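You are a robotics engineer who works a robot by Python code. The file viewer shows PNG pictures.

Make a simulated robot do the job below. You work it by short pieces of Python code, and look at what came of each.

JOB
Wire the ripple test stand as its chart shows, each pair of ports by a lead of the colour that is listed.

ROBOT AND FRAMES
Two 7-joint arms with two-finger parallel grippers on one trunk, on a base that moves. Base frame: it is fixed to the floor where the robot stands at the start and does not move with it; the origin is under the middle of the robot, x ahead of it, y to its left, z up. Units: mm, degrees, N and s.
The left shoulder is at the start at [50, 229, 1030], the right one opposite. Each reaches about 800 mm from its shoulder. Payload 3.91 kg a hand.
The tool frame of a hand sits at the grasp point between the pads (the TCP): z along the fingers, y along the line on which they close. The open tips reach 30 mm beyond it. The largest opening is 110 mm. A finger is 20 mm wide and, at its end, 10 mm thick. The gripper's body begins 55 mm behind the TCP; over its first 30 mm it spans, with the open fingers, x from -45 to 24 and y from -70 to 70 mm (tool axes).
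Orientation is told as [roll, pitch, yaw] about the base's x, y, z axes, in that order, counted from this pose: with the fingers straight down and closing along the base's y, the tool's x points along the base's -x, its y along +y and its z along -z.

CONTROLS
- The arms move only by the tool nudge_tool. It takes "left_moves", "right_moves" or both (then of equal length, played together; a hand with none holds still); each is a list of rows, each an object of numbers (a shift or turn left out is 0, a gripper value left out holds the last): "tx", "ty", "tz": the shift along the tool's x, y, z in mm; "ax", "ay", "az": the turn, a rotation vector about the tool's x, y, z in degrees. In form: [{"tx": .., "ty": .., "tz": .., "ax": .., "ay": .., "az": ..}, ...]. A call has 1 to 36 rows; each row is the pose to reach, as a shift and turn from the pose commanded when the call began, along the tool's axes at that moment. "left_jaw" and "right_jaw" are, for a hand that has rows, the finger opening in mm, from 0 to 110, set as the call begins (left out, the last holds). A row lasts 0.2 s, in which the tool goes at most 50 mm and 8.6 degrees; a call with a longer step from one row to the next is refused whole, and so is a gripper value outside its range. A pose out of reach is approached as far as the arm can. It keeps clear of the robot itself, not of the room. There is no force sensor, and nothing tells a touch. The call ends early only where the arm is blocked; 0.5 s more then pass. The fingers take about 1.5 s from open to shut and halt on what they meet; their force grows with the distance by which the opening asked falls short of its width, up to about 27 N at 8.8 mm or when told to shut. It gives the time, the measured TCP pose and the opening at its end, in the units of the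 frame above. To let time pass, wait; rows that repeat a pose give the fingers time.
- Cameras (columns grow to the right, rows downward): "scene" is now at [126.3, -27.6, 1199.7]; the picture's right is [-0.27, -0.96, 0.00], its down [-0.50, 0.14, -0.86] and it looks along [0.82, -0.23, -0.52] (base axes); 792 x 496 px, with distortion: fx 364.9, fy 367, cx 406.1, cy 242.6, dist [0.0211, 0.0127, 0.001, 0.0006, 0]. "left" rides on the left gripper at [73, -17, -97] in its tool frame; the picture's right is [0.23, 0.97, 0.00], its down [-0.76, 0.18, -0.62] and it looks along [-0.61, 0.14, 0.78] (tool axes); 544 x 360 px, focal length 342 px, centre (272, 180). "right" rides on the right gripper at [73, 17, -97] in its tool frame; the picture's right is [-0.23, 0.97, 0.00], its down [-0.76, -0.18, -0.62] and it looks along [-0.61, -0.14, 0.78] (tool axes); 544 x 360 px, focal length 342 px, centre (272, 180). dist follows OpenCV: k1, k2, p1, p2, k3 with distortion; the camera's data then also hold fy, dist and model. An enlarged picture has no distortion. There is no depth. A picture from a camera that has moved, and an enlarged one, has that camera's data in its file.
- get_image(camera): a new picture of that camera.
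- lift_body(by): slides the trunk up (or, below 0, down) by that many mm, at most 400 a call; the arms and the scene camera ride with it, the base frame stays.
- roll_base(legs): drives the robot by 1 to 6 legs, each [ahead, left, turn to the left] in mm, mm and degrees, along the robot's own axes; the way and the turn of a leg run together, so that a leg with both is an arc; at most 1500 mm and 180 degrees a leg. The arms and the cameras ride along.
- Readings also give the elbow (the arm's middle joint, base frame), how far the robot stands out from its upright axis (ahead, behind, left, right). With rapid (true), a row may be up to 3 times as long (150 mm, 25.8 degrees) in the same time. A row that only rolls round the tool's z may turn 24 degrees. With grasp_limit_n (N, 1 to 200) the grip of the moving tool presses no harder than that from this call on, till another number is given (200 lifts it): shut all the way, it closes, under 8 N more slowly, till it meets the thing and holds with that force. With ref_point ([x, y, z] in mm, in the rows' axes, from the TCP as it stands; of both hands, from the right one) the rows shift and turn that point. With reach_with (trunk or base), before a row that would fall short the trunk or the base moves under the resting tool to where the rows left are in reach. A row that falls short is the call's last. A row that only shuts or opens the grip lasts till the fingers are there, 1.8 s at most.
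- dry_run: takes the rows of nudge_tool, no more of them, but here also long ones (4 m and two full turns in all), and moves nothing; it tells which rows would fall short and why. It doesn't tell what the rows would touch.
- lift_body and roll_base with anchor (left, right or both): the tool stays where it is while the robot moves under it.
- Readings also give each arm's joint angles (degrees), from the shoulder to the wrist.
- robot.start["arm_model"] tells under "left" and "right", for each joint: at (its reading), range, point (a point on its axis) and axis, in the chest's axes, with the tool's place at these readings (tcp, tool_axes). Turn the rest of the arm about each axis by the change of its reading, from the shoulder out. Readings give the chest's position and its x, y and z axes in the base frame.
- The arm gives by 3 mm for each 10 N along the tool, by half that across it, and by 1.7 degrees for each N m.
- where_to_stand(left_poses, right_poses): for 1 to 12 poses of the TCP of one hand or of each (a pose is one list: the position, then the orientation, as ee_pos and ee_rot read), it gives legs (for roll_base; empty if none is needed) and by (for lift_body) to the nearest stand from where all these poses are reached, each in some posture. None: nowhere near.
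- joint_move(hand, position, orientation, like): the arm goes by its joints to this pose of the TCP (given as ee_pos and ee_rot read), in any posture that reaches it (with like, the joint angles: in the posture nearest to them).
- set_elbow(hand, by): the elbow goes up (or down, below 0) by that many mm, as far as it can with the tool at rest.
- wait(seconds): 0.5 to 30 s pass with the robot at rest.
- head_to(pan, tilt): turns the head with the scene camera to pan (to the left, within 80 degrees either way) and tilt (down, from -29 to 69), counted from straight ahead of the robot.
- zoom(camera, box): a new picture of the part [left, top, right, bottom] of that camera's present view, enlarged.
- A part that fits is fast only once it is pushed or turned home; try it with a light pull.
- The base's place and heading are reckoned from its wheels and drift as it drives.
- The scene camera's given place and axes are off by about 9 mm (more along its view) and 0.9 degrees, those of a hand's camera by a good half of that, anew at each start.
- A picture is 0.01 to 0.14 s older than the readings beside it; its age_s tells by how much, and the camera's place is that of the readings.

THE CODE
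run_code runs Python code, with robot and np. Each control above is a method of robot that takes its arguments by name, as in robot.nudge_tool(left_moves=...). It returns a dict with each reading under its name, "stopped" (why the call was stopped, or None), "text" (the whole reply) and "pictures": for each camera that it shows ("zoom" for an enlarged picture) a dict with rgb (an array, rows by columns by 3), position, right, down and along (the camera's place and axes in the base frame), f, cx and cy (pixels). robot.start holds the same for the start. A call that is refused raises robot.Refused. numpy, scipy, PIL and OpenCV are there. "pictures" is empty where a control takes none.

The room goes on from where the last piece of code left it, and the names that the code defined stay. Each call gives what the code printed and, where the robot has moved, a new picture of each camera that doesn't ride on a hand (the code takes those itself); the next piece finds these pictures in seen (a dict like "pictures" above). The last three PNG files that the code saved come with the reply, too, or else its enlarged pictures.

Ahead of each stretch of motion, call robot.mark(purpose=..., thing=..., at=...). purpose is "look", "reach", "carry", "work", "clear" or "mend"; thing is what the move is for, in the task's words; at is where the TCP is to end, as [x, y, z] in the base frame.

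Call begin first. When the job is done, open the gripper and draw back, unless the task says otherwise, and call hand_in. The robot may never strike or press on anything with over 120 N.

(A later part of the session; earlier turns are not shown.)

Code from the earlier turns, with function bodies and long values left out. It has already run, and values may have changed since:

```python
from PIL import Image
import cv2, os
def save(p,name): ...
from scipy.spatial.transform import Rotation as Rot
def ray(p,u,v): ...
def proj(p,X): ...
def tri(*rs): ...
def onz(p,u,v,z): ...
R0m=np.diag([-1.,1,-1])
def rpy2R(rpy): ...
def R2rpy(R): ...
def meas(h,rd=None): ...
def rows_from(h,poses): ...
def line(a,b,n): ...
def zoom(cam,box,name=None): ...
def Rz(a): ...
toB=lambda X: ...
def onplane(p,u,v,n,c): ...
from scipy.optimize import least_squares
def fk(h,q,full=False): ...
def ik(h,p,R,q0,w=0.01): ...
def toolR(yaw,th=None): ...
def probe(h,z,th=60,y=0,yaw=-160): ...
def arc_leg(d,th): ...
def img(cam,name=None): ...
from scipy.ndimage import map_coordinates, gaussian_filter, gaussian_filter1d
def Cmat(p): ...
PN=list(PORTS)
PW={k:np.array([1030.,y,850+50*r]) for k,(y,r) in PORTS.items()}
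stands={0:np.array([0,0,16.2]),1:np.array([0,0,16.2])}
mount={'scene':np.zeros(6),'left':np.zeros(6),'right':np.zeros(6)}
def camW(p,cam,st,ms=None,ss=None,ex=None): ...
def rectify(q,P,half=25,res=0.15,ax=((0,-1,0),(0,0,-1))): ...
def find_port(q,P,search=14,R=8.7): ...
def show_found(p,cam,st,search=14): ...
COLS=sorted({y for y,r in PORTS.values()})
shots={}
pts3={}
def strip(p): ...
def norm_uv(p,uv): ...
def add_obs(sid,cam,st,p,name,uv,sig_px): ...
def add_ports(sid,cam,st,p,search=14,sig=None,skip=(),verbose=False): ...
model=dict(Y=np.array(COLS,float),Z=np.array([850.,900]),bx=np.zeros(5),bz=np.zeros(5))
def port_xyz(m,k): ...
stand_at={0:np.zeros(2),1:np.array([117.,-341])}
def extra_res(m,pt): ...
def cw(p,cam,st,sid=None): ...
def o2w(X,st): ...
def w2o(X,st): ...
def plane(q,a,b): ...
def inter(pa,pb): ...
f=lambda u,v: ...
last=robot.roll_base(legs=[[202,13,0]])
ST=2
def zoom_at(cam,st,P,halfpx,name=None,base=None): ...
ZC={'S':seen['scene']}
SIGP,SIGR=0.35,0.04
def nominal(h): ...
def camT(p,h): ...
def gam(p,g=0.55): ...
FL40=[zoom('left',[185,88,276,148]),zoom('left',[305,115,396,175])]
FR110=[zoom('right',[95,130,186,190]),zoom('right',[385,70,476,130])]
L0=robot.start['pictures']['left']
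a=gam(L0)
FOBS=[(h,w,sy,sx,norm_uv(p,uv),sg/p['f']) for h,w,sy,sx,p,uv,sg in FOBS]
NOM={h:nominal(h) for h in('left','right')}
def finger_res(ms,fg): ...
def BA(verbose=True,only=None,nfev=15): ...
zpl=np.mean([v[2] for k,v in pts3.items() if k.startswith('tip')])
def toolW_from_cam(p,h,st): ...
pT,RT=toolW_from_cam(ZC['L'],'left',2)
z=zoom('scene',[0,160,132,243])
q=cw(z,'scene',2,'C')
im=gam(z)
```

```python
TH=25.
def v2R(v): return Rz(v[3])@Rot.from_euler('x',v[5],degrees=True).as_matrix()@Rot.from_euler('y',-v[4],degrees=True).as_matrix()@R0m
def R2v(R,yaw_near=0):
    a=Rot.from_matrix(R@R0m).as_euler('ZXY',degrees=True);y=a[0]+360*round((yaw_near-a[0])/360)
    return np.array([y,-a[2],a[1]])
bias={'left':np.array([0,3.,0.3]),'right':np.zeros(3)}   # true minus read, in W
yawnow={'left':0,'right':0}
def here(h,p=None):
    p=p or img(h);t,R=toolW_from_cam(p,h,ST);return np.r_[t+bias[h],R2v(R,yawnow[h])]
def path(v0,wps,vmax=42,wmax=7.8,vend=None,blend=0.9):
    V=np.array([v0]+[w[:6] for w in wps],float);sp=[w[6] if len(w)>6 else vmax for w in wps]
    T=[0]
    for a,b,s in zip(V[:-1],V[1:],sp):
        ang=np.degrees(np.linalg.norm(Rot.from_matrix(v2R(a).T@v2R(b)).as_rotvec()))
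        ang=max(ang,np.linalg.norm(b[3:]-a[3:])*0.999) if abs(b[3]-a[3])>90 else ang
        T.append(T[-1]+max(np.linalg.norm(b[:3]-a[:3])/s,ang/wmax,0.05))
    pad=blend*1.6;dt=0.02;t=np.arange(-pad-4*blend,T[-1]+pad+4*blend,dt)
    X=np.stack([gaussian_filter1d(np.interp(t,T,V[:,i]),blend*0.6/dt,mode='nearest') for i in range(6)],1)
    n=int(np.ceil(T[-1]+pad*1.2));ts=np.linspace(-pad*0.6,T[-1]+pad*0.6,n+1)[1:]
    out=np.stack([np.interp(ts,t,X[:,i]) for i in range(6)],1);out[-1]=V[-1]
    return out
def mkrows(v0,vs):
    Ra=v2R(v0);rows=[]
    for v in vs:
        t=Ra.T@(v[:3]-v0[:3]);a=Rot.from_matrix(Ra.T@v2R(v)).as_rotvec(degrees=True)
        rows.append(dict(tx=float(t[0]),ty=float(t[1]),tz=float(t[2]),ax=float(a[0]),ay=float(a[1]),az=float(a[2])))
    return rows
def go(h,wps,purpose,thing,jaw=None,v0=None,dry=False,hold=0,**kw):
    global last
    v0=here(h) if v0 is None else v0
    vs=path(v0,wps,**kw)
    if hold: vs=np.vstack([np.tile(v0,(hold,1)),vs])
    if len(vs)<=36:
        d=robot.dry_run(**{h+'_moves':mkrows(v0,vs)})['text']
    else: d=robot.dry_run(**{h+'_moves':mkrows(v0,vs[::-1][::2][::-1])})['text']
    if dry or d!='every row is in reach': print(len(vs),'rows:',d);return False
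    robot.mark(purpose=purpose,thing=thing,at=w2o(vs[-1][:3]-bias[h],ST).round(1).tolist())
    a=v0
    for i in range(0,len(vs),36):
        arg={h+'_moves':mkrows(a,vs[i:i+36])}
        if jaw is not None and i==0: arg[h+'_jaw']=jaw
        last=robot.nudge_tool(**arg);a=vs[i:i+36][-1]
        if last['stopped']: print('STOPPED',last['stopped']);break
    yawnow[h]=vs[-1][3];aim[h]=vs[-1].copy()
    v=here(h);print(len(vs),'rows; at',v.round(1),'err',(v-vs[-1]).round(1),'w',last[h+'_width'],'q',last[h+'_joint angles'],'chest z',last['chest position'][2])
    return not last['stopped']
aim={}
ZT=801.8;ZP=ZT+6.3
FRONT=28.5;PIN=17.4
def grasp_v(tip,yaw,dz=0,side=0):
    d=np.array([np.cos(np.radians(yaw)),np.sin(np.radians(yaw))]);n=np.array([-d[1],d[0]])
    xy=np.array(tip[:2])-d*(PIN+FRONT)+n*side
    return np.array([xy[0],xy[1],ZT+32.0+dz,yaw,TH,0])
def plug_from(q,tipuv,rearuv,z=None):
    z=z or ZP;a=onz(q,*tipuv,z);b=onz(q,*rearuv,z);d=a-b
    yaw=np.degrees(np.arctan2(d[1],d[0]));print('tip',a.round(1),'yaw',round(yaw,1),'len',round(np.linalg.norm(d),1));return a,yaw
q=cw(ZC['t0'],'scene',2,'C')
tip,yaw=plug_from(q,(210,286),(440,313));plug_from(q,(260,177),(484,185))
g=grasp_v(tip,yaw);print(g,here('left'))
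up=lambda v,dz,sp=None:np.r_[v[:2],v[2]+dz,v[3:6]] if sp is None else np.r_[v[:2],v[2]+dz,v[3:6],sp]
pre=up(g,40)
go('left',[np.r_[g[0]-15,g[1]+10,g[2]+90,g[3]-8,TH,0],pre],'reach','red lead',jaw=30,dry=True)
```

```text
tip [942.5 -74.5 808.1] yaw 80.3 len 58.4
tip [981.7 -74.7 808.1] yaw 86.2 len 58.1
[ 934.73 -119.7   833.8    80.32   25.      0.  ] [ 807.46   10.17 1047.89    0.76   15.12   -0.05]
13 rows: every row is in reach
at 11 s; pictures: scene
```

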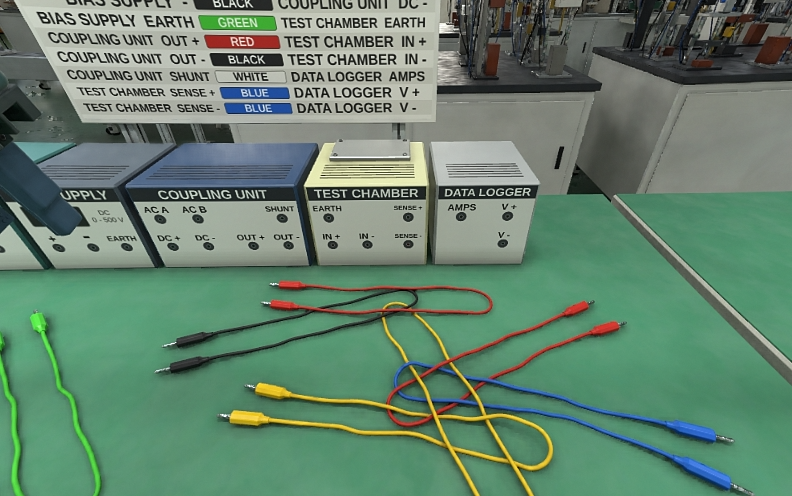

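```python
go('left',[np.r_[g[0]-15,g[1]+10,g[2]+90,g[3]-8,TH,0],pre],'reach','red lead',jaw=30)
def true_cam(p,h,sid=None):
    q=cw(p,h,ST,sid)
    if sid not in shots: q['position']=q['position']+bias[h]
    return q
def hzoom(h,P,half,name=None,base=None):
    base=base or img(h);q=true_cam(base,h);u,v=proj(q,P)[0];hh=half*360/544
    u=np.clip(u,half,544-half);v=np.clip(v,hh,360-hh)
    return zoom(h,[round(u-half),round(v-hh),round(u+half),round(v+hh)],name)
H1=img('left','h.png');H1z=hzoom('left',tip-30*np.array([np.cos(np.radians(yaw)),np.sin(np.radians(yaw)),0]),85,'hz.png',H1)
print(proj(true_cam(H1z,'left'),tip))
```

```text
13 rows; at [ 934.1 -117.6  877.4   80.3   25.2    0.2] err [-0.6  2.1  3.6 -0.   0.2  0.2] w 30.0 q [101.2, 21.9, -103.2, 83.1, 85.0, -101.7, 138.0] chest z 1032.0
[[228.17 303.81]]
at 15 s; pictures: scene, h.png, hz.png
```

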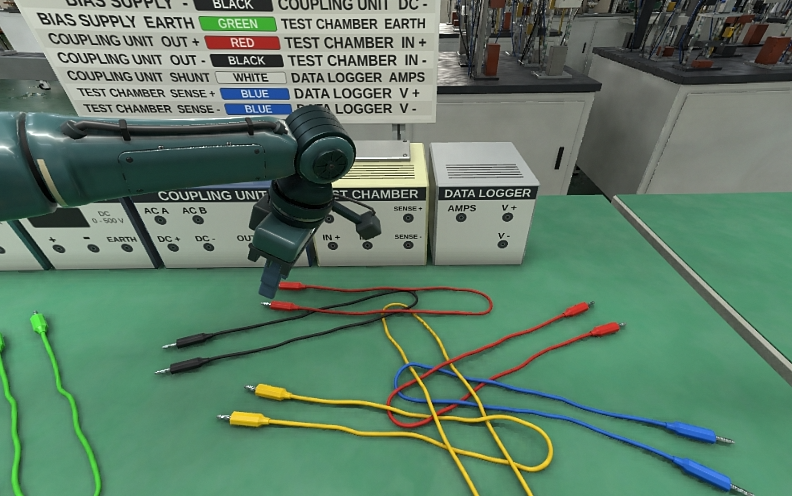

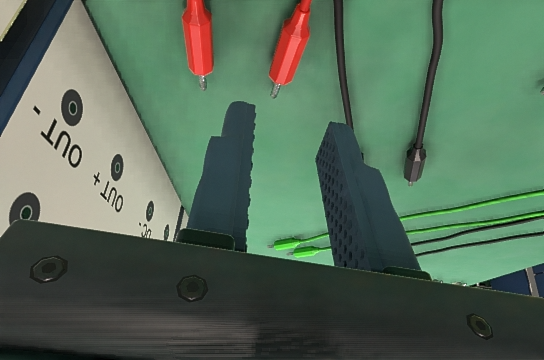

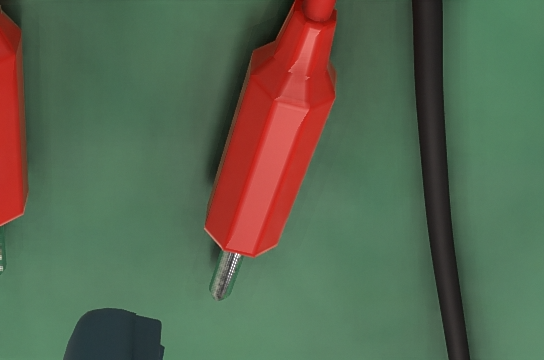

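```python
Hp=zoom('left',[0,70,200,202]);Hq=zoom('left',[170,20,320,119],'hz.png');Hr=zoom('left',[350,120,470,199],'hz2.png')
print(add_ports('D','left',2,Hp,verbose=True),add_ports('D','left',2,H1,verbose=True,skip=('OUT-','OUT+')))
add_obs('D','left',2,H1z,'tiprN',(219,297),3)
```

```text
OUT+ [-6.28  1.27] 7.95 90 0.05
   OUT- [-5.84  1.48] 7.93 90 0.03
   DC- [-6.6  1. ] 7.91 90 0.11
['OUT+', 'OUT-'] ['DC-']
at 15 s; pictures: hz.png, hz2.png
```

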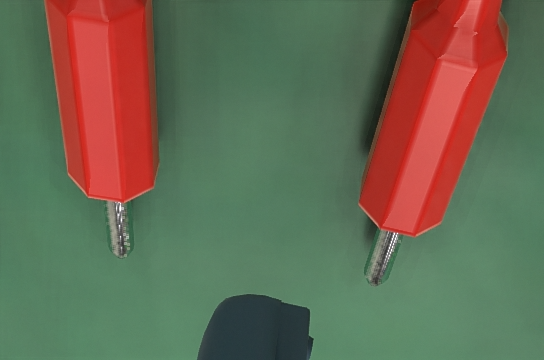

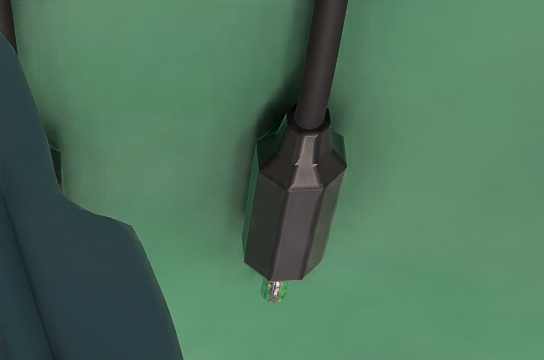

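```python
add_obs('D','left',2,Hq,'tiprF',(121,253),3);add_obs('D','left',2,Hq,'tiprN',(374,282),3)
import inspect
def shot_sig(s): return np.array([.5]*3+[.04]*3) if shots[s]['cam']=='scene' else np.array([2.]*3+[.15]*3)
def BA(verbose=True,only=None,nfev=15):
    sk=list(stands);cams=list(mount);sids=[s for s in shots if only is None or s in only];pk=list(pts3)
    x0=np.r_[model['Y'],model['Z'],model['bx'],np.concatenate([stands[k] for k in sk]),np.concatenate([mount[c] for c in cams]),np.concatenate([shots[s]['ex'] for s in sids]),np.concatenate([pts3[k] for k in pk])]
    def un(x):
        i=len(COLS);m=dict(Y=x[:i],Z=x[i:i+2],bx=x[i+2:i+7]);i+=7
        ss={k:x[i+3*j:i+3*j+3] for j,k in enumerate(sk)};i+=3*len(sk)
        ms={c:x[i+6*j:i+6*j+6] for j,c in enumerate(cams)};i+=6*len(cams)
        ex={s:x[i+6*j:i+6*j+6] for j,s in enumerate(sids)};i+=6*len(sids)
        pt={k:x[i+3*j:i+3*j+3] for j,k in enumerate(pk)}
        return m,ss,ms,ex,pt
    OB={s:(list(shots[s]['obs']),np.array([v[0] for v in shots[s]['obs'].values()]),np.array([v[1] for v in shots[s]['obs'].values()]),shot_sig(s)) for s in sids}
    def res(x,rep=False):
        m,ss,ms,ex,pt=un(x);r=[]
        P={k:port_xyz(m,k) for k in PN};P.update(pt)
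        Rm={c:Rot.from_rotvec(ms[c][3:],degrees=True).as_matrix() for c in cams};As={k:Rz(ss[k][2]) for k in sk}
        Ex=Rot.from_rotvec(np.array([ex[s][3:] for s in sids]),degrees=True).as_matrix()
        for j,s in enumerate(sids):
            sh=shots[s];c=sh['cam'];A=As[sh['st']];t=ss[sh['st']];nm,o,sg,se=OB[s]
            pos=A@(sh['pos']+sh['C']@ms[c][:3]+ex[s][:3])+np.array([t[0],t[1],0]);C=A@Ex[j]@sh['C']@Rm[c]
            X=(np.array([P[k] for k in nm])-pos)@C
            e=(X[:,:2]/X[:,2:]-o)/(0.5*sg[:,None]);r.append(e.ravel())
            if rep and (rep is True or s in rep): print(s,len(e),'rms',round(float(np.sqrt((e**2).mean())),2),'worst',nm[np.abs(e).max(1).argmax()],round(float(np.abs(e).max()),1),'exW',A@ex[s][:3],A@ex[s][3:])
            r.append(ex[s]/se)
        for c in cams: r.append(ms[c]/(np.array([7,7,12,.7,.7,.7]) if c=='scene' else np.array([5,5,6,.45,.45,.45])))
        for a,b in zip(sk[:-1],sk[1:]):
            o=np.r_[stand_at[b],0];d=As[a]@o+np.r_[ss[a][:2],0]-As[b]@o-np.r_[ss[b][:2],0]
            r.append(np.r_[d[:2]/6,(ss[a][2]-ss[b][2])/0.7])
        r.append(m['bx']/0.3);r.append([(m['Y'][COLS.index(-170)]+170)/0.01])
        r.append(extra_res(m,pt));fr=finger_res(ms,pt['fing']);r.append(fr)
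        if rep: print('finger res',np.abs(fr).max().round(1),pt['fing'])
        return np.concatenate(r)
    s=least_squares(res,x0,loss='soft_l1',f_scale=3,max_nfev=nfev,x_scale='jac')
    m,ss,ms,ex,pt=un(s.x);model.update(m);stands.update(ss);mount.update(ms);pts3.update(pt)
    for k in sids: shots[k]['ex']=ex[k]
    for k in PN: PW[k]=port_xyz(model,k)
    cov=np.linalg.pinv(s.jac.T@s.jac);sd=un(np.sqrt(np.diag(cov)))
    if verbose:
        res(s.x,verbose);print('Z',model['Z'],sd[0]['Z'],'bx',model['bx'])
        print('stand',sk[-1],stands[sk[-1]],sd[1][sk[-1]])
        for c in cams: print(c,mount[c],sd[2][c])
    return sd
BA();zpl=np.mean([v[2] for k,v in pts3.items() if k.startswith('tip')]);print('plug axis',zpl,pts3['tiprN'],pts3['tiprF'])
print(meas('left')[0],toolW_from_cam(H1,'left',2)[0],o2w(meas('left')[0],2),o2w(np.array(last['chest position'])+np.array(last['chest axes']).T@fk('left',last['left_joint angles'])[0],2))
```

```text
A 34 rms 0.36 worst tiprF 1.1 exW [-0.01  0.11 -0.  ] [ 0.01  0.02 -0.  ]
B 25 rms 0.38 worst tipyF 1.0 exW [-0.02 -0.06  0.04] [-0.01 -0.01  0.  ]
A0 13 rms 0.09 worst ACB 0.2 exW [-0.04  0.03 -0.1 ] [-0.    0.01  0.  ]
BL 15 rms 0.3 worst tipyF 0.7 exW [0.6  0.74 0.22] [ 0.   -0.02 -0.05]
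AR 4 rms 0.67 worst tipy1 1.2 exW [ 0.34 -1.44 -1.18] [ 0.    0.04 -0.02]
C 22 rms 0.3 worst tiprF 1.2 exW [ 0.1  -0.12  0.04] [ 0.01 -0.02 -0.  ]
CL 12 rms 0.18 worst + 0.4 exW [-0.91  0.99  1.25] [ 0.04 -0.02  0.04]
D 5 rms 0.41 worst tiprF 1.0 exW [-0.45  0.84  0.38] [ 0.04  0.17 -0.07]
finger res 2.7 [ 9.78  1.01 29.9 ]
Z [845.01 895.04] [1.37 1.36] bx [-0.08  0.02  0.04  0.02  0.  ]
stand 2 [-10.83 -17.9   19.08] [1.13 2.02 0.11]
scene [ 2.16 -0.93 21.57  0.01  0.81  0.97] [1.28 1.34 1.31 0.06 0.09 0.06]
left [-7.41 -0.84  1.13  0.03  0.41 -0.21] [0.32 0.51 0.85 0.11 0.12 0.09]
right [-1.66 -0.94  2.65  0.08  0.2   0.38] [0.82 0.94 0.69 0.33 0.28 0.1 ]
plug axis 806.2726920747965 [942.85 -74.3  806.23] [982.27 -74.62 805.94]
[ 859.7 -403.   877.3] [ 932.98 -118.19  877.08] [ 933.38 -117.65  877.3 ] [ 931.75 -118.37  877.75]
at 15 s; pictures: none, as the robot has not moved
```

```python
ZT=800.;ZP=806.2;bias['left']=np.array([-.45,.85,.4])
q=cw(H1z,'left',2,'D')
tip,yaw=plug_from(q,(219,297),(320,12))
g=grasp_v(tip,yaw);print(g,here('left'))
n=np.array([-np.sin(np.radians(yaw)),np.cos(np.radians(yaw)),0]);d=np.array([np.cos(np.radians(yaw)),np.sin(np.radians(yaw)),0])
for uv in[(427,0),(430,100),(437,200),(447,290)]:
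    X=onz(q,*uv,802.3);print((X-tip)@d,(X-tip)@n)
for uv in[(206,230),(278,243),(252,52),(335,98)]:
    X=onz(q,*uv,ZP);print('body',(X-tip)@d,(X-tip)@n)
```

```text
tip [942.8 -74.5 806.2] yaw 79.7 len 57.9
[ 934.57 -119.69  832.     79.71   25.      0.  ] [ 932.53 -117.34  877.48   80.24   25.21    0.18]
-60.714500995227155 13.460885066634686
-46.30026196027787 19.921903404232918
-29.005882740811145 28.3502225315442
-10.177134646028303 38.22495166172987
body -15.201725969107066 -5.692467748134293
body -16.032235410428886 6.215974105627892
body -49.589638256081294 -6.909140114021266
body -45.806161410360346 6.051212067306641
at 15 s; pictures: none, as the robot has not moved
```

```python
def grip(h,w,purpose,thing):
    global last
    robot.mark(purpose=purpose,thing=thing,at=last[h+'_ee_pos'])
    last=robot.nudge_tool(**{h+'_moves':[{}],h+'_jaw':w});print('jaw',last[h+'_width'],last['stopped'])
g=grasp_v(tip,yaw,dz=0.4,side=-1)
go('left',[up(g,18,25),np.r_[g,14]],'reach','red lead',jaw=20)
G0=zoom('left',[200,70,370,182],'g0.png')
grip('left',0,'reach','red lead')
print(here('left'))
G1=zoom('left',[200,70,370,182],'g1.png')
Gs=zoom('scene',[225,255,357,338],'gs.png')
```

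```text
5 rows; at [ 935.4 -121.6  832.5   79.7   25.    -0.5] err [-0.1 -1.8  0.1 -0.1 -0.  -0.5] w 19.2 q [96.5, 21.1, -104.4, 82.6, 81.2, -97.7, 139.5] chest z 1032.1
jaw 11.1 None
[ 935.3  -122.5   830.18   79.64   25.08   -0.4 ]
at 17 s; pictures: scene, g0.png, g1.png, gs.png
```

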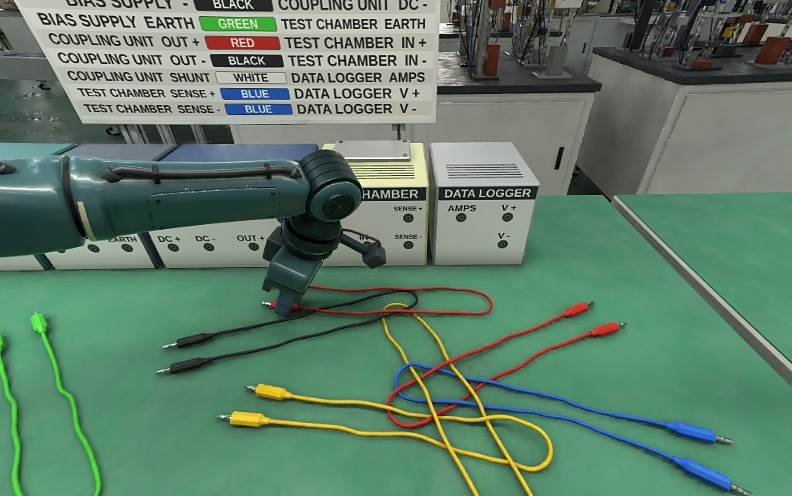

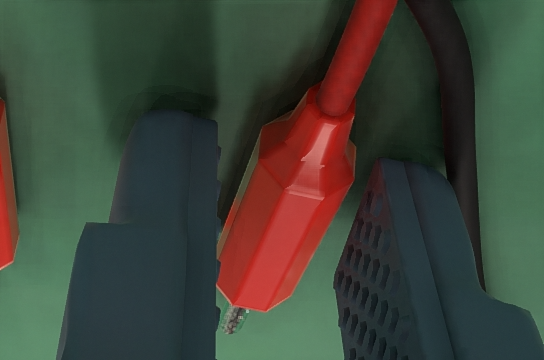

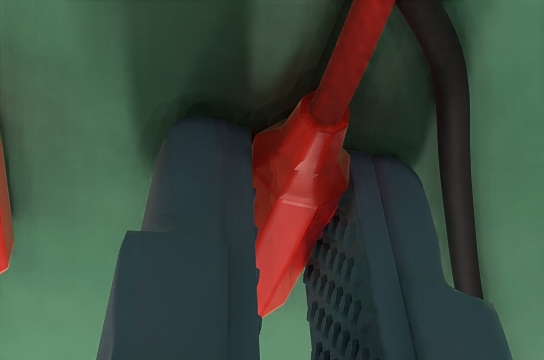

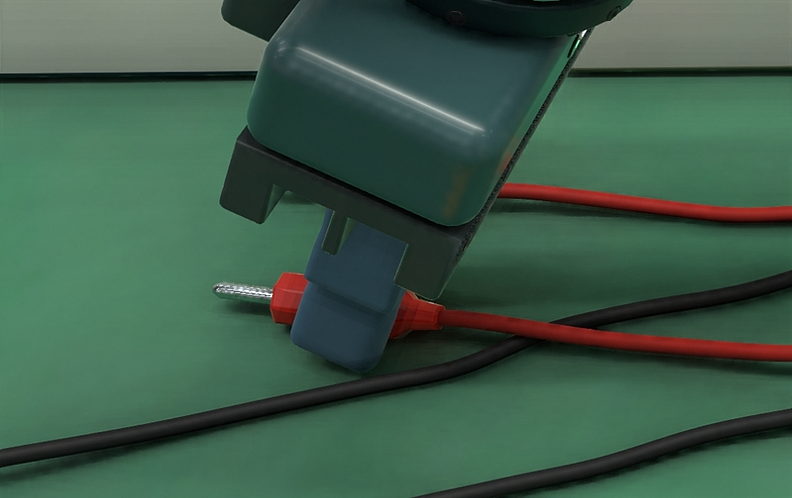

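```python
def plug_model(roll=0):
    a=np.radians(np.arange(8)*45+22.5+roll);c=np.stack([np.cos(a),np.sin(a)],1)
    prof=[(17.4,6.5),(48.9,6.5),(53.2,3.9),(58.4,3.1)]
    return [np.c_[np.full(8,-s),c*r] for s,r in prof]
def plug_frame(yaw,pitch): return Rz(yaw)@Rot.from_euler('y',-pitch,degrees=True).as_matrix()
def draw_plug(im,q,tip,F,col=(255,255,0),roll=0):
    rings=[proj(q,tip+r@F.T)-0.5 for r in plug_model(roll)];S=16
    P=lambda a:tuple(int(round(x*S)) for x in a)
    view=(tip-q['position']);a=np.radians(np.arange(8)*45+22.5+roll);nr=np.c_[np.zeros(8),np.cos(a),np.sin(a)]@F.T
    vis=nr@view/np.linalg.norm(view)<0.28
    for j,r in enumerate(rings):
        for i in range(8):
            if vis[i] and vis[(i+1)%8]: cv2.line(im,P(r[i]),P(r[(i+1)%8]),col,1,cv2.LINE_AA,4)
            if j<3 and vis[i]: cv2.line(im,P(r[i]),P(rings[j+1][i]),col,1,cv2.LINE_AA,4)
    c=tip-2*F[:,0];uv=proj(q,c)[0]-.5;rad=2*q['f']/np.linalg.norm(c-q['position'])
    cv2.circle(im,P(uv),int(rad*S),(0,255,255),1,cv2.LINE_AA,4)
    return im
vg=here('left');Rg=v2R(vg)
q=cw(Gs,'scene',2,'C');tip1,yaw1=plug_from(q,(211,289),(443,318))
tT=Rg.T@(tip1-vg[:3]);print('tip in tool',tT,'axis',Rg.T@plug_frame(yaw1,0)[:,0])
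tT[1]=0;FT=v2R([0,0,0,0,TH,0]).T
G2=zoom('left',[250,88,341,148])
im=draw_plug(gam(G1,.8),camT(G1,'left'),tT,FT);im2=draw_plug(gam(G2,.8),camT(G2,'left'),tT,FT)
Image.fromarray(np.hstack([im,im2])).save('g1.png')
im=draw_plug(gam(H1z,.8),cw(H1z,'left',2,'D'),tip,plug_frame(yaw,0));im2=draw_plug(gam(ZC['t1'],.8),cw(ZC['t1'],'scene',2,'C'),*(lambda a:(a[0],plug_frame(a[1],0)))(plug_from(cw(ZC['t1'],'scene',2,'C'),(98,317),(416,348))))
Image.fromarray(np.hstack([im,im2[130:490,50:500]])).save('g0.png')
```

```text
tip [943.4 -74.  806.2] yaw 79.8 len 59.3
tip in tool [-34.38   0.93  42.56] axis [-0.91  0.    0.42]
tip [775.3 -81.7 806.2] yaw 83.8 len 58.7
at 17 s; pictures: g1.png, g0.png
```

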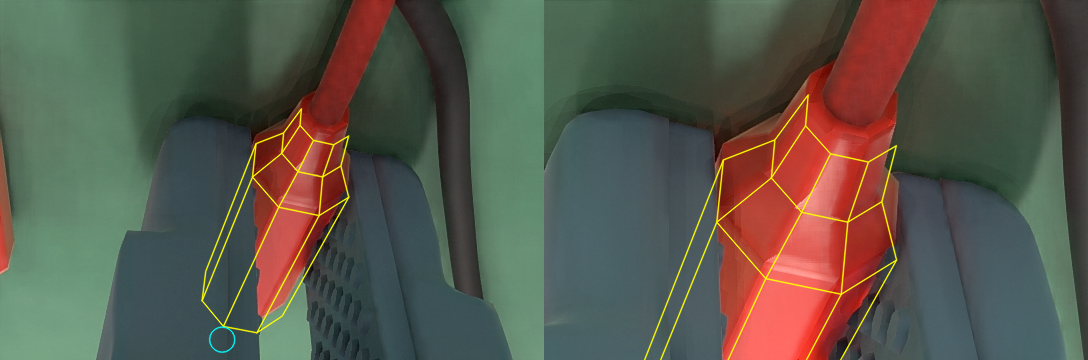

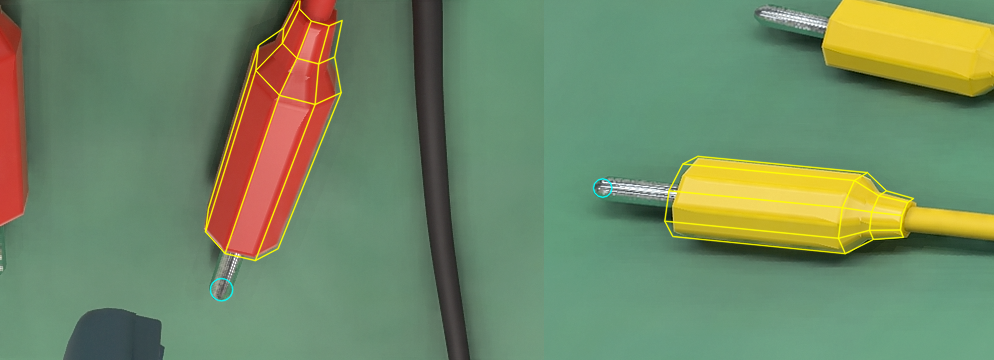

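```python
DIM=np.array([18.3,48.2,52.5,58.4,6.4,3.8,3.1,2.0])  # s0 s1 s2 s3 r_body r2 r3 r_pin
OCT=np.radians(np.arange(8)*45+22.5)
def plug_parts(dim,roll=0):
    c=np.stack([np.cos(OCT+np.radians(roll)),np.sin(OCT+np.radians(roll))],1)
    ring=lambda s,r:np.c_[np.full(8,-s),c*r]
    R=[ring(dim[0],dim[4]),ring(dim[1],dim[4]),ring(dim[2],dim[5]),ring(dim[3],dim[6])]
    a=np.radians(np.arange(16)*22.5);cc=np.stack([np.cos(a),np.sin(a)],1);rp=dim[7]
    pin=np.vstack([np.c_[np.full(16,-s),cc*r] for s,r in[(dim[0],rp),(rp,rp)]+[(rp*(1-np.sin(t)),rp*np.cos(t)) for t in np.radians([20,40,60,80])]])
    return [np.vstack(R[0:2]),np.vstack(R[1:3]),np.vstack(R[2:4]),pin]
def plug_model(roll=0):
    p=plug_parts(DIM,roll);return [p[0][:8],p[0][8:],p[2][:8],p[2][8:]]
def pj(q,X):
    X=X-q['position'];z=X@q['along'];return np.stack([q['cx']+q['f']*(X@q['right'])/z,q['cy']+q['f']*(X@q['down'])/z],1)
def sil_samples(q,tip,F,dim,roll,occl=(),step=4,usepin=True):
    parts=plug_parts(dim,roll);uv=[pj(q,tip+p@F.T) for p in parts]
    a=np.radians(np.arange(16)*22.5);cab=np.vstack([np.c_[np.full(16,-s),np.cos(a)*r,np.sin(a)*r] for s,r in[(dim[3],2.4),(dim[3]+15,4)]])
    hulls=[cv2.convexHull(u.astype(np.float32),returnPoints=False)[:,0] for u in uv]
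    polys=[u[h].astype(np.float32) for u,h in zip(uv,hulls)]+[cv2.convexHull(pj(q,tip+cab@F.T).astype(np.float32))[:,0]]
    out=[];H,Wd=q['rgb'].shape[:2]
    for k in range(4 if usepin else 3):
        h=hulls[k];c=uv[k].mean(0)
        for i,j in zip(h,np.roll(h,-1)):
            a,b=uv[k][i],uv[k][j];L=np.linalg.norm(b-a)
            if L<1: continue
            n=np.array([b[1]-a[1],a[0]-b[0]])/L
            if n@(a-c)<0: n=-n
            m=max(1,int(L/step))
            for t in(np.arange(m)+.5)/m:
                x=a+(b-a)*t;xo=x+n*1.5
                if not(6<x[0]<Wd-6 and 6<x[1]<H-6): continue
                if any(cv2.pointPolygonTest(p,(float(xo[0]),float(xo[1])),False)>=0 for kk,p in enumerate(polys) if kk!=k): continue
                if any(cv2.pointPolygonTest(p,(float(x[0]),float(x[1])),True)>-4 for p in occl): continue
                out.append((k,i,j,t,n[0],n[1],x[0],x[1]))
    return np.array(out)
def prep(q):
    im=(q['rgb']/255.)**0.7*255;return gaussian_filter(im,(0.8,0.8,0))
def edge_search(I,S,w):
    r=np.arange(-w-2,w+2.01,0.25);xs=S[:,6:7]+S[:,4:5]*r-.5;ys=S[:,7:8]+S[:,5:6]*r-.5
    g=0
    for c in range(3):
        pr=sum(map_coordinates(I[...,c],[ys+o*S[:,4:5],xs-o*S[:,5:6]],order=1,mode='nearest') for o in(-1.5,0,1.5))/3
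        g=g+gaussian_filter1d(pr,2,axis=1,order=1)**2
    g=np.sqrt(g)*4;gw=g*np.exp(-0.5*(r/(w*1.2))**2);gw[:,:8]=0;gw[:,-8:]=0
    k=gw.argmax(1);st=g[np.arange(len(S)),k]
    return S[:,6:8]+S[:,4:6]*r[k][:,None],np.clip(st/8,0,1)
def sil_res(q,tip,F,dim,roll,S,E,wt):
    parts=plug_parts(dim,roll);r=np.zeros(len(S))
    for k in range(4):
        m=S[:,0]==k
        if m.any():
            P=parts[k];t=S[m,3:4];X=P[S[m,1].astype(int)]*(1-t)+P[S[m,2].astype(int)]*t
            r[m]=((pj(q,tip+X@F.T)-E[m])*S[m,4:6]).sum(1)
    return r*wt
def overlay(q,S,E=None):
    im=gam(q,.8)
    for s in S: cv2.circle(im,(int(s[6]*16-8),int(s[7]*16-8)),12,(255,255,0),-1,cv2.LINE_AA,4)
    return im
views=[]
for p,cam,sid,a,b in[(ZC['t1'],'scene','C',(98,317),(416,348)),(ZC['t1'],'scene','C',(260,142),(544,200)),(ZC['t0'],'scene','C',(210,286),(440,313)),(ZC['t0'],'scene','C',(260,177),(484,185)),(H1z,'left','D',(219,297),(319,10)),(Hq,'left','D',(374,282),(485,-40))]:
    q=cw(p,cam,2,sid);t,y=plug_from(q,a,b);views.append([q,prep(q),np.r_[t,y]])
views[5][2]=views[4][2].copy()
for w in(8,5,3,2.5):
    D=[]
    for q,I,x in views:
        S=sil_samples(q,x[:3],plug_frame(x[3],0),DIM,0);D.append((S,*edge_search(I,S,w)))
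    def f(z):
        r=[sil_res(v[0],z[8+4*i:11+4*i],plug_frame(z[11+4*i],0),z[:8],0,*D[i]) for i,v in enumerate(views)]
        return np.concatenate(r+[(z[10::4]-806.2)/np.array([.02]*4+[.3]*2)])
    s=least_squares(f,np.r_[DIM,np.concatenate([v[2] for v in views])],loss='cauchy',f_scale=1.)
    DIM=s.x[:8]
    for i,v in enumerate(views): v[2]=s.x[8+4*i:12+4*i]
print(DIM,[v[2] for v in views],np.median(np.abs(s.fun)))
o=[overlay(v[0],sil_samples(v[0],v[2][:3],plug_frame(v[2][3],0),DIM,0)) for v in views]
Image.fromarray(np.hstack([o[4],cv2.resize(o[0][270:410,80:440],None,fx=2,fy=2)[:360].repeat(1,0) if False else cv2.resize(o[0][250:430,80:440],None,fx=2,fy=2)])).save('g0.png')
```

```text
tip [775.3 -81.7 806.2] yaw 83.8 len 58.7
tip [810.  -98.2 806.2] yaw 77.4 len 58.7
tip [942.8 -74.2 806.2] yaw 80.3 len 58.5
tip [982.1 -74.5 806.2] yaw 86.2 len 58.1
tip [942.8 -74.5 806.2] yaw 79.9 len 58.1
tip [942.9 -74.4 806.2] yaw 80.0 len 57.7
[17.41 47.26 50.79 57.55  6.39  3.91  2.89  0.67] [array([775.35, -82.94, 806.2 ,  83.3 ]), array([809.75, -99.37, 806.2 ,  77.04]), array([942.92, -75.32, 806.2 ,  79.72]), array([982.19, -75.63, 806.2 ,  85.41]), array([943.04, -76.29, 807.45,  79.89]), array([942.99, -76.44, 807.61,  79.94])] 0.3112555401357402
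at 17 s; pictures: g0.png
```

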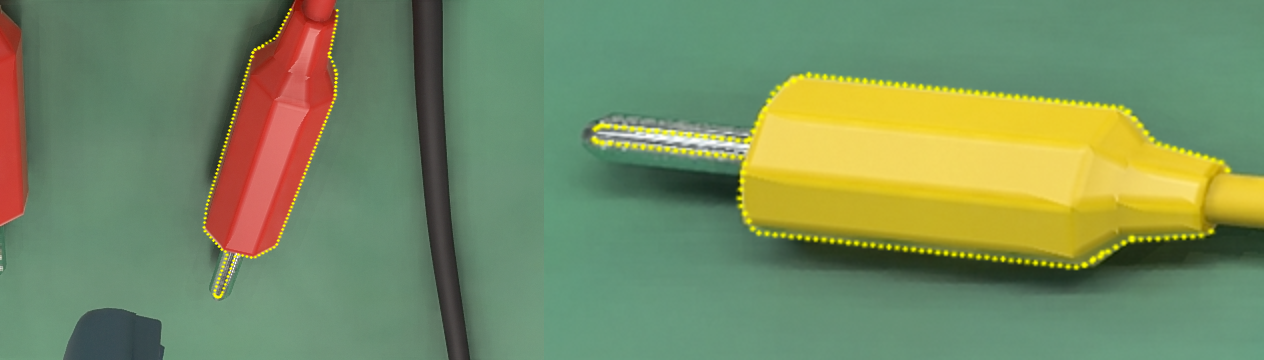

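```python
DIM=np.array([18.5,48.35,51.9,58.65,6.39,3.91,2.89,2.0]);ZP=806.0;PIN=18.5
def finger_poly(q,h,w):
    s=-1 if h=='left' else 1
    B=np.array([[x,s*y,z] for x in(-10,10) for y in(w/2+0.1,w/2+16) for z in(-25,30)],float)
    return cv2.convexHull(pj(q,B).astype(np.float32))[:,0]
F0=v2R([0,0,0,0,TH,0]).T
CP=36.   # reference point: this far behind the tip
def inhand_pose(x):
    F=F0@plug_frame(x[3],x[4]);c=F0@np.array([x[0],x[1],x[2]]);return c+F[:,0]*CP,F
def fit_inhand(h,pics,x0=None,w=None,sy=0.15,syaw=0.4,show='ih.png',roll=0):
    w=w or last[h+'_width'];x=np.array([11.,0,-25.5,0,0,roll]) if x0 is None else x0.copy();xp=x.copy()
    V=[(camT(p,h),) for p in pics];V=[(q,prep(q),finger_poly(q,h,w)) for q, in V]
    for mm in(2.2,1.2,.6,.35,.25):
        D=[]
        for q,I,oc in V:
            S=sil_samples(q,*inhand_pose(x),DIM,x[5],[oc],usepin=False);D.append((S,*edge_search(I,S,max(2.,mm*q['f']/135))))
        def f(z):
            r=[sil_res(v[0],*inhand_pose(z),DIM,z[5],*D[i])/(v[0]['f']/135*0.15) for i,v in enumerate(V)]
            return np.concatenate(r+[np.array([(z[0]-xp[0])/3,(z[1]-Y0[h])/sy,(z[2]-xp[2])/2,(z[3]-YAW0[h])/syaw,z[4]/4,(z[5]-roll)/3])*2])
        s=least_squares(f,x,loss='soft_l1',f_scale=1. if mm<1 else 3);x=s.x
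    t,F=inhand_pose(x);sd=np.sqrt(np.diag(np.linalg.inv(s.jac.T@s.jac)))
    print('in hand x,y,z,yaw,pitch,roll',x,'sd',sd,'tip(level axes)',F0.T@t,'med',np.median(np.abs(s.fun)).round(2))
    if show:
        o=[]
        for q,I,oc in V:
            im=overlay(q,sil_samples(q,t,F,DIM,x[5],[oc],usepin=True));cv2.polylines(im,[oc.astype(np.int32)],True,(0,160,255),1);o.append(im)
        Image.fromarray(np.hstack(o)).save(show)
    return x
Y0={'left':0,'right':0};YAW0={'left':0,'right':0}
IH=[zoom('left',[250,88,341,148]),zoom('left',[235,125,326,185])]
xh=fit_inhand('left',IH)
xh2=fit_inhand('left',IH,sy=3,syaw=5,show=None)
x0=fit_inhand('left',[G0],w=19.2,sy=5,syaw=5,show='g0.png')
```

```text
in hand x,y,z,yaw,pitch,roll [ 12.64  -0.04 -25.43   0.06   0.67   0.56] sd [0.28 0.08 0.22 0.12 0.31 0.67] tip(level axes) [ 48.64  -0.   -25.01] med 0.22
in hand x,y,z,yaw,pitch,roll [ 12.2   -0.17 -25.08   0.09   0.43   0.46] sd [0.47 0.14 0.38 0.14 0.38 0.67] tip(level axes) [ 48.2   -0.11 -24.82] med 0.23
in hand x,y,z,yaw,pitch,roll [ 10.01   0.05 -24.89   0.54  -0.87   0.64] sd [0.35 0.09 0.26 0.13 0.33 0.78] tip(level axes) [ 46.01   0.39 -25.44] med 0.15
at 17 s; pictures: ih.png, g0.png
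```

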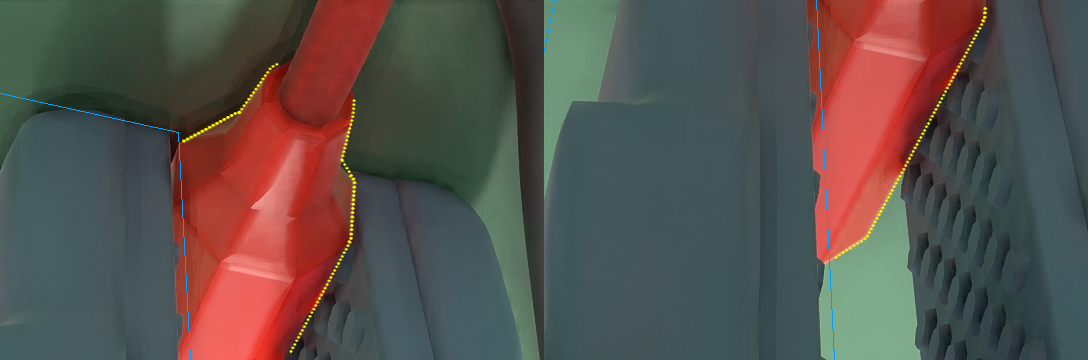

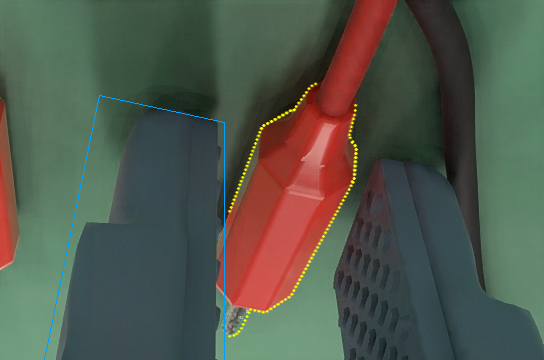

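```python
aim['left']=np.array([936.3,-122.0,828.9,79.7,24.9,-0.2])
_go=go
def go(h,wps,purpose,thing,jaw=None,v0=None,**kw): return _go(h,wps,purpose,thing,jaw=jaw,v0=aim[h].copy() if v0 is None else v0,**kw)
def port_v(port,xh,gap,roll=0,lev=True):
    v=np.array([0,0,0,0,TH-(xh[4] if lev else 0),roll]);t,F=inhand_pose(xh)
    v[:3]=PW[port]-np.array([gap,0,0])-v2R(v)@t;return v
pv=port_v('IN+',xh,12);print(pv)
a=aim['left']
go('left',[up(a,25,25),np.r_[925,-165,pv[2]+4,15,TH,0],np.r_[pv[0]-22,pv[1:6],30],np.r_[pv,15]],'carry','red lead to TEST CHAMBER IN+')
H=img('left','h.png')
IH=[zoom('left',[250,88,341,148]),zoom('left',[235,125,326,185])]
xh=fit_inhand('left',IH,xh)
```

```text
[ 969.68 -170.    870.59    0.     24.33    0.  ]
15 rows; at [ 970.2 -169.7  872.7    0.2   24.3    0.1] err [0.5 0.3 2.1 0.2 0.  0.1] w 11.0 q [101.0, 29.2, -101.6, 92.9, 77.0, -72.8, 66.5] chest z 1028.8
in hand x,y,z,yaw,pitch,roll [ 12.73   0.04 -25.61   0.35  -0.41   0.54] sd [0.28 0.08 0.21 0.13 0.32 0.66] tip(level axes) [ 48.73   0.27 -25.87] med 0.28
at 20 s; pictures: scene, h.png, ih.png
```

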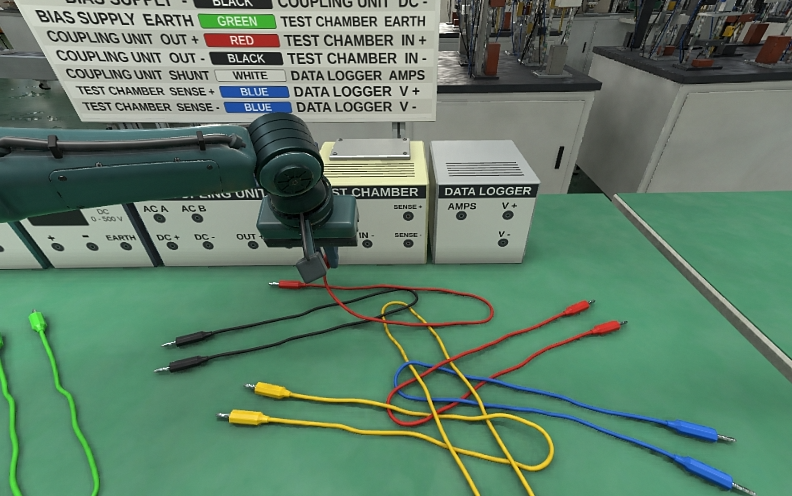

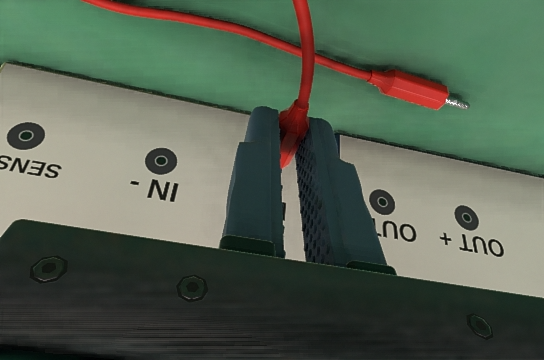

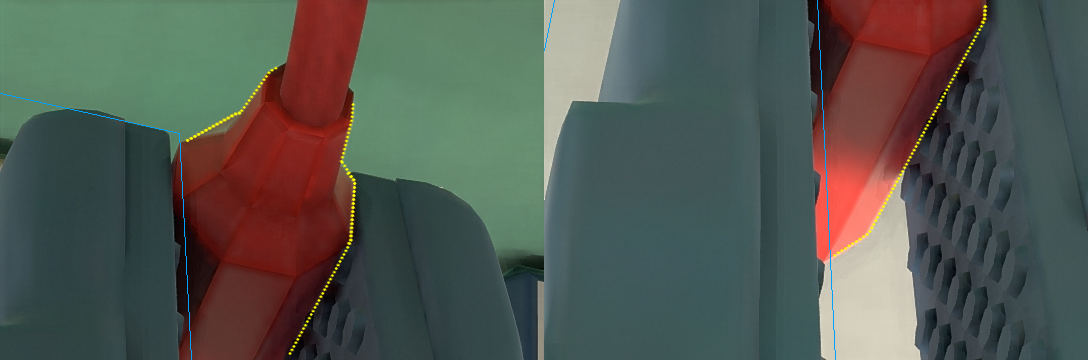

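```python
used=set();nshot=[0]
def locate(h,verbose=True,skip=(),maxn=6):
    nshot[0]+=1;sid=f'{h[0]}{nshot[0]}';base=img(h);q=true_cam(base,h);cand=[]
    for k in PN:
        if k in used or k in skip: continue
        dd=(PW[k]-q['position'])@q['along']
        if dd<50: continue
        u,v=proj(q,PW[k])[0];lim=(218+0.146*u) if h=='left' else (300-0.135*u)
        if 4<u<540 and 4<v<lim: cand.append((dd,k))
    got=[]
    for dd,k in sorted(cand):
        if len(got)>=maxn: break
        z=hzoom(h,PW[k],60,base=base);f=find_port(true_cam(z,h),PW[k],6,R=8.0)
        if f and f['n']>=50 and f['rms']<0.12 and abs(f['r']-8)<0.35:
            add_obs(sid,h,ST,z,k,f['uv'],1.0 if f['n']>80 else 2.0);got.append(k)
    if len(got)<2: print('few ports',got)
    if not got: return None
    sh=shots[sid];nm=list(sh['obs']);o=np.array([v[0] for v in sh['obs'].values()]);sg=np.array([v[1] for v in sh['obs'].values()])
    def f(ex):
        q=camW(base,h,ST,ex=ex);X=np.array([PW[k] for k in nm])-q['position'];z=X@q['along']
        e=(np.stack([X@q['right']/z,X@q['down']/z],1)-o)/(0.5*sg[:,None]);return np.r_[e.ravel(),ex/np.array([2.]*3+[.15]*3)]
    s=least_squares(f,np.zeros(6),loss='soft_l1',f_scale=3);sh['ex']=s.x
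    q=camW(base,h,ST,ex=s.x);qt=camT(base,h)
    Rt=Cmat(q)@Cmat(qt).T;t=q['position']-Rt@qt['position'];v=np.r_[t,R2v(Rt,yawnow[h])]
    if verbose: print(sid,got,'max res',np.abs(s.fun[:-6]).max().round(1),'true',v.round(2),'true-aim',(v-aim[h]).round(2))
    return v
def tip_of(v,xh):
    t,F=inhand_pose(xh);R=v2R(v);return v[:3]+R@t,R@F[:,0]
vt=locate('left');tp,ax=tip_of(vt,xh);print('tip-port',tp-PW['IN+'],ax)
ZS=zoom('scene',[270,215,402,298],'zs.png')
```

```text
l1 ['S-', 'IN-', 'OUT-', 'OUT+'] max res 0.1 true [ 970.44 -169.75  873.35    0.25   24.35    0.06] true-aim [0.76 0.25 2.76 0.25 0.02 0.06]
tip-port [-11.15   0.76   1.92] [ 1.    0.01 -0.02]
at 20 s; pictures: zs.png
```

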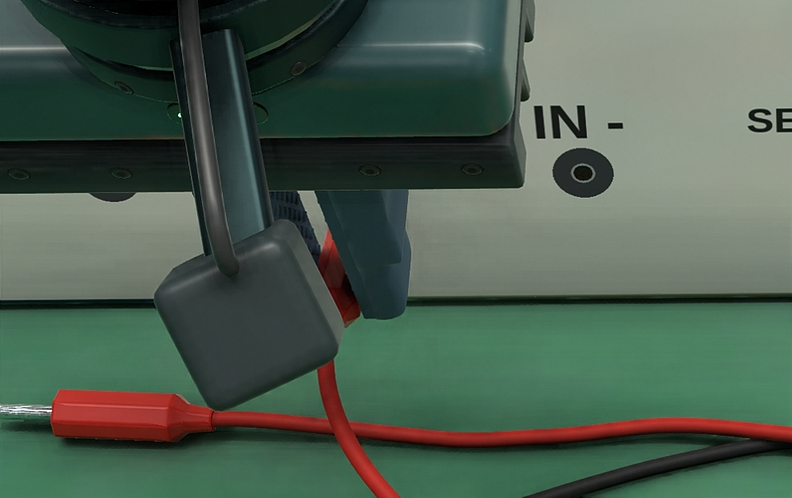

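```python
def corrected(h,port,xh,vt,gap,gain=1.,roll=None):
    want=port_v(port,xh,gap,roll=aim[h][5] if roll is None else roll);return want-gain*(vt-aim[h])*np.array([1,1,1,1,1,0])
t=corrected('left','IN+',xh,vt,3);print(t)
go('left',[np.r_[t,4]],'carry','red lead to TEST CHAMBER IN+')
vt=locate('left');tp,ax=tip_of(vt,xh);print('tip-port',tp-PW['IN+'],ax*57.3)
```

```text
[ 977.35 -170.51  867.77   -0.25   25.38    0.  ]
4 rows; at [ 977.9 -169.3  868.1   -0.2   25.2    0.1] err [ 0.6  1.2  0.4  0.1 -0.2  0.1] w 11.0 q [100.3, 28.8, -101.8, 91.9, 75.8, -71.6, 65.8] chest z 1028.8
l2 ['S-', 'IN-', 'OUT-', 'OUT+'] max res 0.1 true [ 977.68 -169.56  868.76   -0.22   25.21    0.11] true-aim [ 0.32  0.95  0.99  0.04 -0.17  0.11]
tip-port [-3.52  0.57 -1.94] [57.3   0.14 -0.19]
at 22 s; pictures: scene, 120_zoom.png, 121_zoom.png, 122_zoom.png
```

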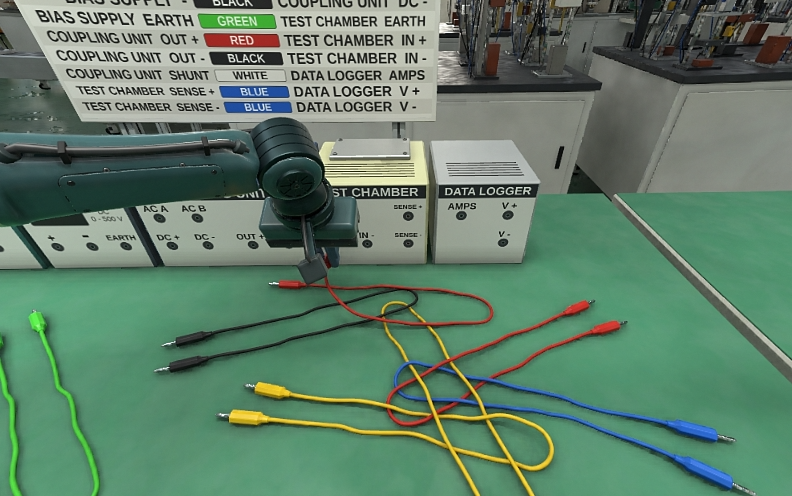

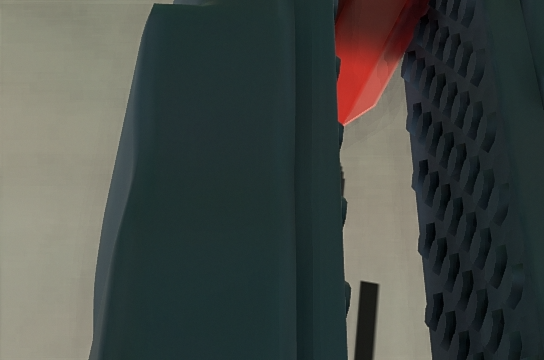

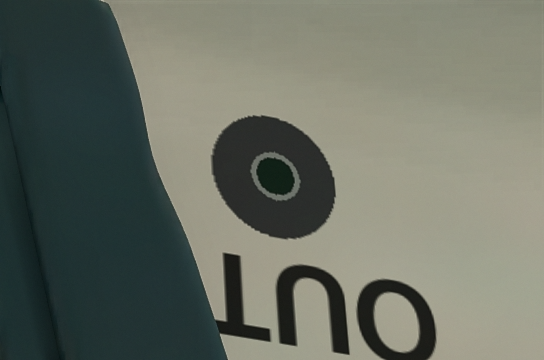

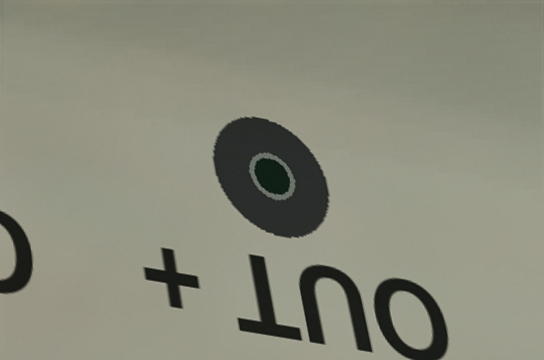

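```python
def blank(): Image.fromarray(np.zeros((8,8,3),np.uint8)).save('b.png')
last=robot.wait(seconds=1.0);print(last['t'],last['left_joint angles'],last['chest position'])
vt=locate('left');tp,ax=tip_of(vt,xh);print('tip-port',tp-PW['IN+'],ax*57.3,here('left')-aim['left']);blank()
```

```text
22.5 [100.3, 28.8, -101.8, 91.9, 75.8, -71.6, 65.8] [311.1, -390.6, 1028.8]
l3 ['S-', 'IN-', 'OUT-', 'OUT+'] max res 0.1 true [ 977.66 -169.59  868.9    -0.22   25.22    0.12] true-aim [ 0.31  0.92  1.13  0.04 -0.17  0.12]
tip-port [-3.53  0.54 -1.8 ] [57.3   0.14 -0.19] [ 0.49  1.21  0.47  0.08 -0.18  0.06]
at 23 s; pictures: scene, b.png
```

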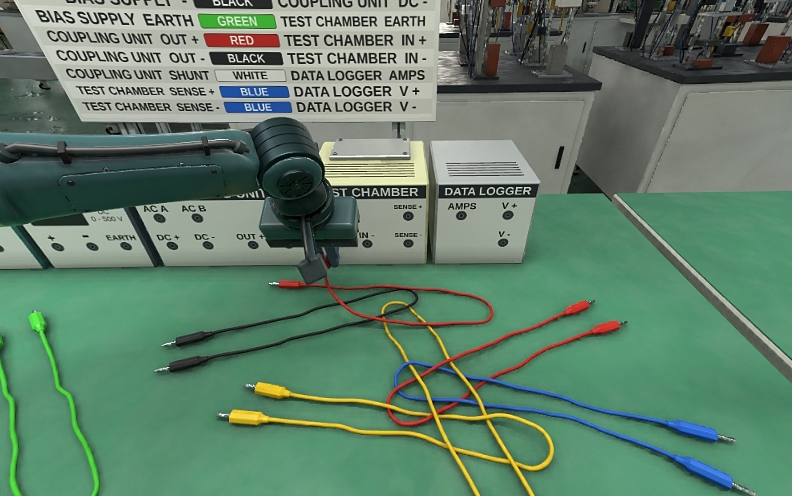

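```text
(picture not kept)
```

```python
t=corrected('left','IN+',xh,vt,1.5);print(t)
go('left',[np.r_[t,2]],'carry','red lead to TEST CHAMBER IN+')
vt=locate('left');tp,ax=tip_of(vt,xh);print('tip-port',tp-PW['IN+'],ax*57.3);blank()
```

```text
[ 979.3  -171.19  869.4    -0.04   25.57    0.  ]
4 rows; at [ 978.1 -171.   869.6   -0.2   25.1    0.1] err [-1.2  0.2  0.2 -0.2 -0.4  0.1] w 11.0 q [100.3, 28.6, -101.7, 91.6, 75.9, -71.7, 65.7] chest z 1028.8
l4 ['S-', 'IN-', 'OUT-', 'OUT+'] max res 0.1 true [ 978.26 -170.97  869.88   -0.22   25.14    0.12] true-aim [-1.04  0.22  0.48 -0.19 -0.43  0.12]
tip-port [-2.97 -0.83 -0.87] [57.3   0.13 -0.26]
at 24 s; pictures: scene, b.png
```

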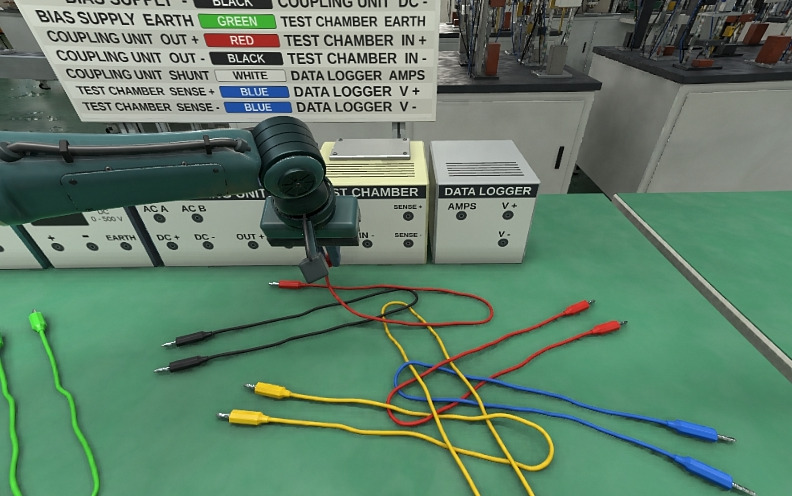

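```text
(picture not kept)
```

```python
t=aim['left'].copy();t[0]+=9;t[2]+=0.2;t[1]+=0.2
go('left',[np.r_[t,2.5]],'work','red lead into TEST CHAMBER IN+')
vt=locate('left');IH=[zoom('left',[250,88,341,148]),zoom('left',[235,125,326,185])]
xh2=fit_inhand('left',IH,xh)
tp,ax=tip_of(vt,xh2);print('tip-port',tp-PW['IN+'],ax*57.3)
```

```text
6 rows; at [ 985.5 -170.1  868.9    0.1   25.3    0.2] err [-2.8  0.9 -0.7  0.1 -0.2  0.2] w 11.0 q [100.1, 27.8, -101.5, 89.6, 75.9, -71.6, 64.8] chest z 1028.8
l5 ['S-', 'IN-', 'OUT-', 'OUT+'] max res 0.2 true [ 985.74 -170.17  870.28    0.03   25.36    0.26] true-aim [-2.56  0.82  0.68  0.07 -0.22  0.26]
in hand x,y,z,yaw,pitch,roll [ 12.68   0.02 -25.54   0.19  -0.02  -0.34] sd [0.25 0.07 0.19 0.13 0.33 0.71] tip(level axes) [ 48.68   0.14 -25.56] med 0.37
tip-port [4.55 0.1  0.02] [57.3   0.22  0.34]
at 25 s; pictures: scene, ih.png
```

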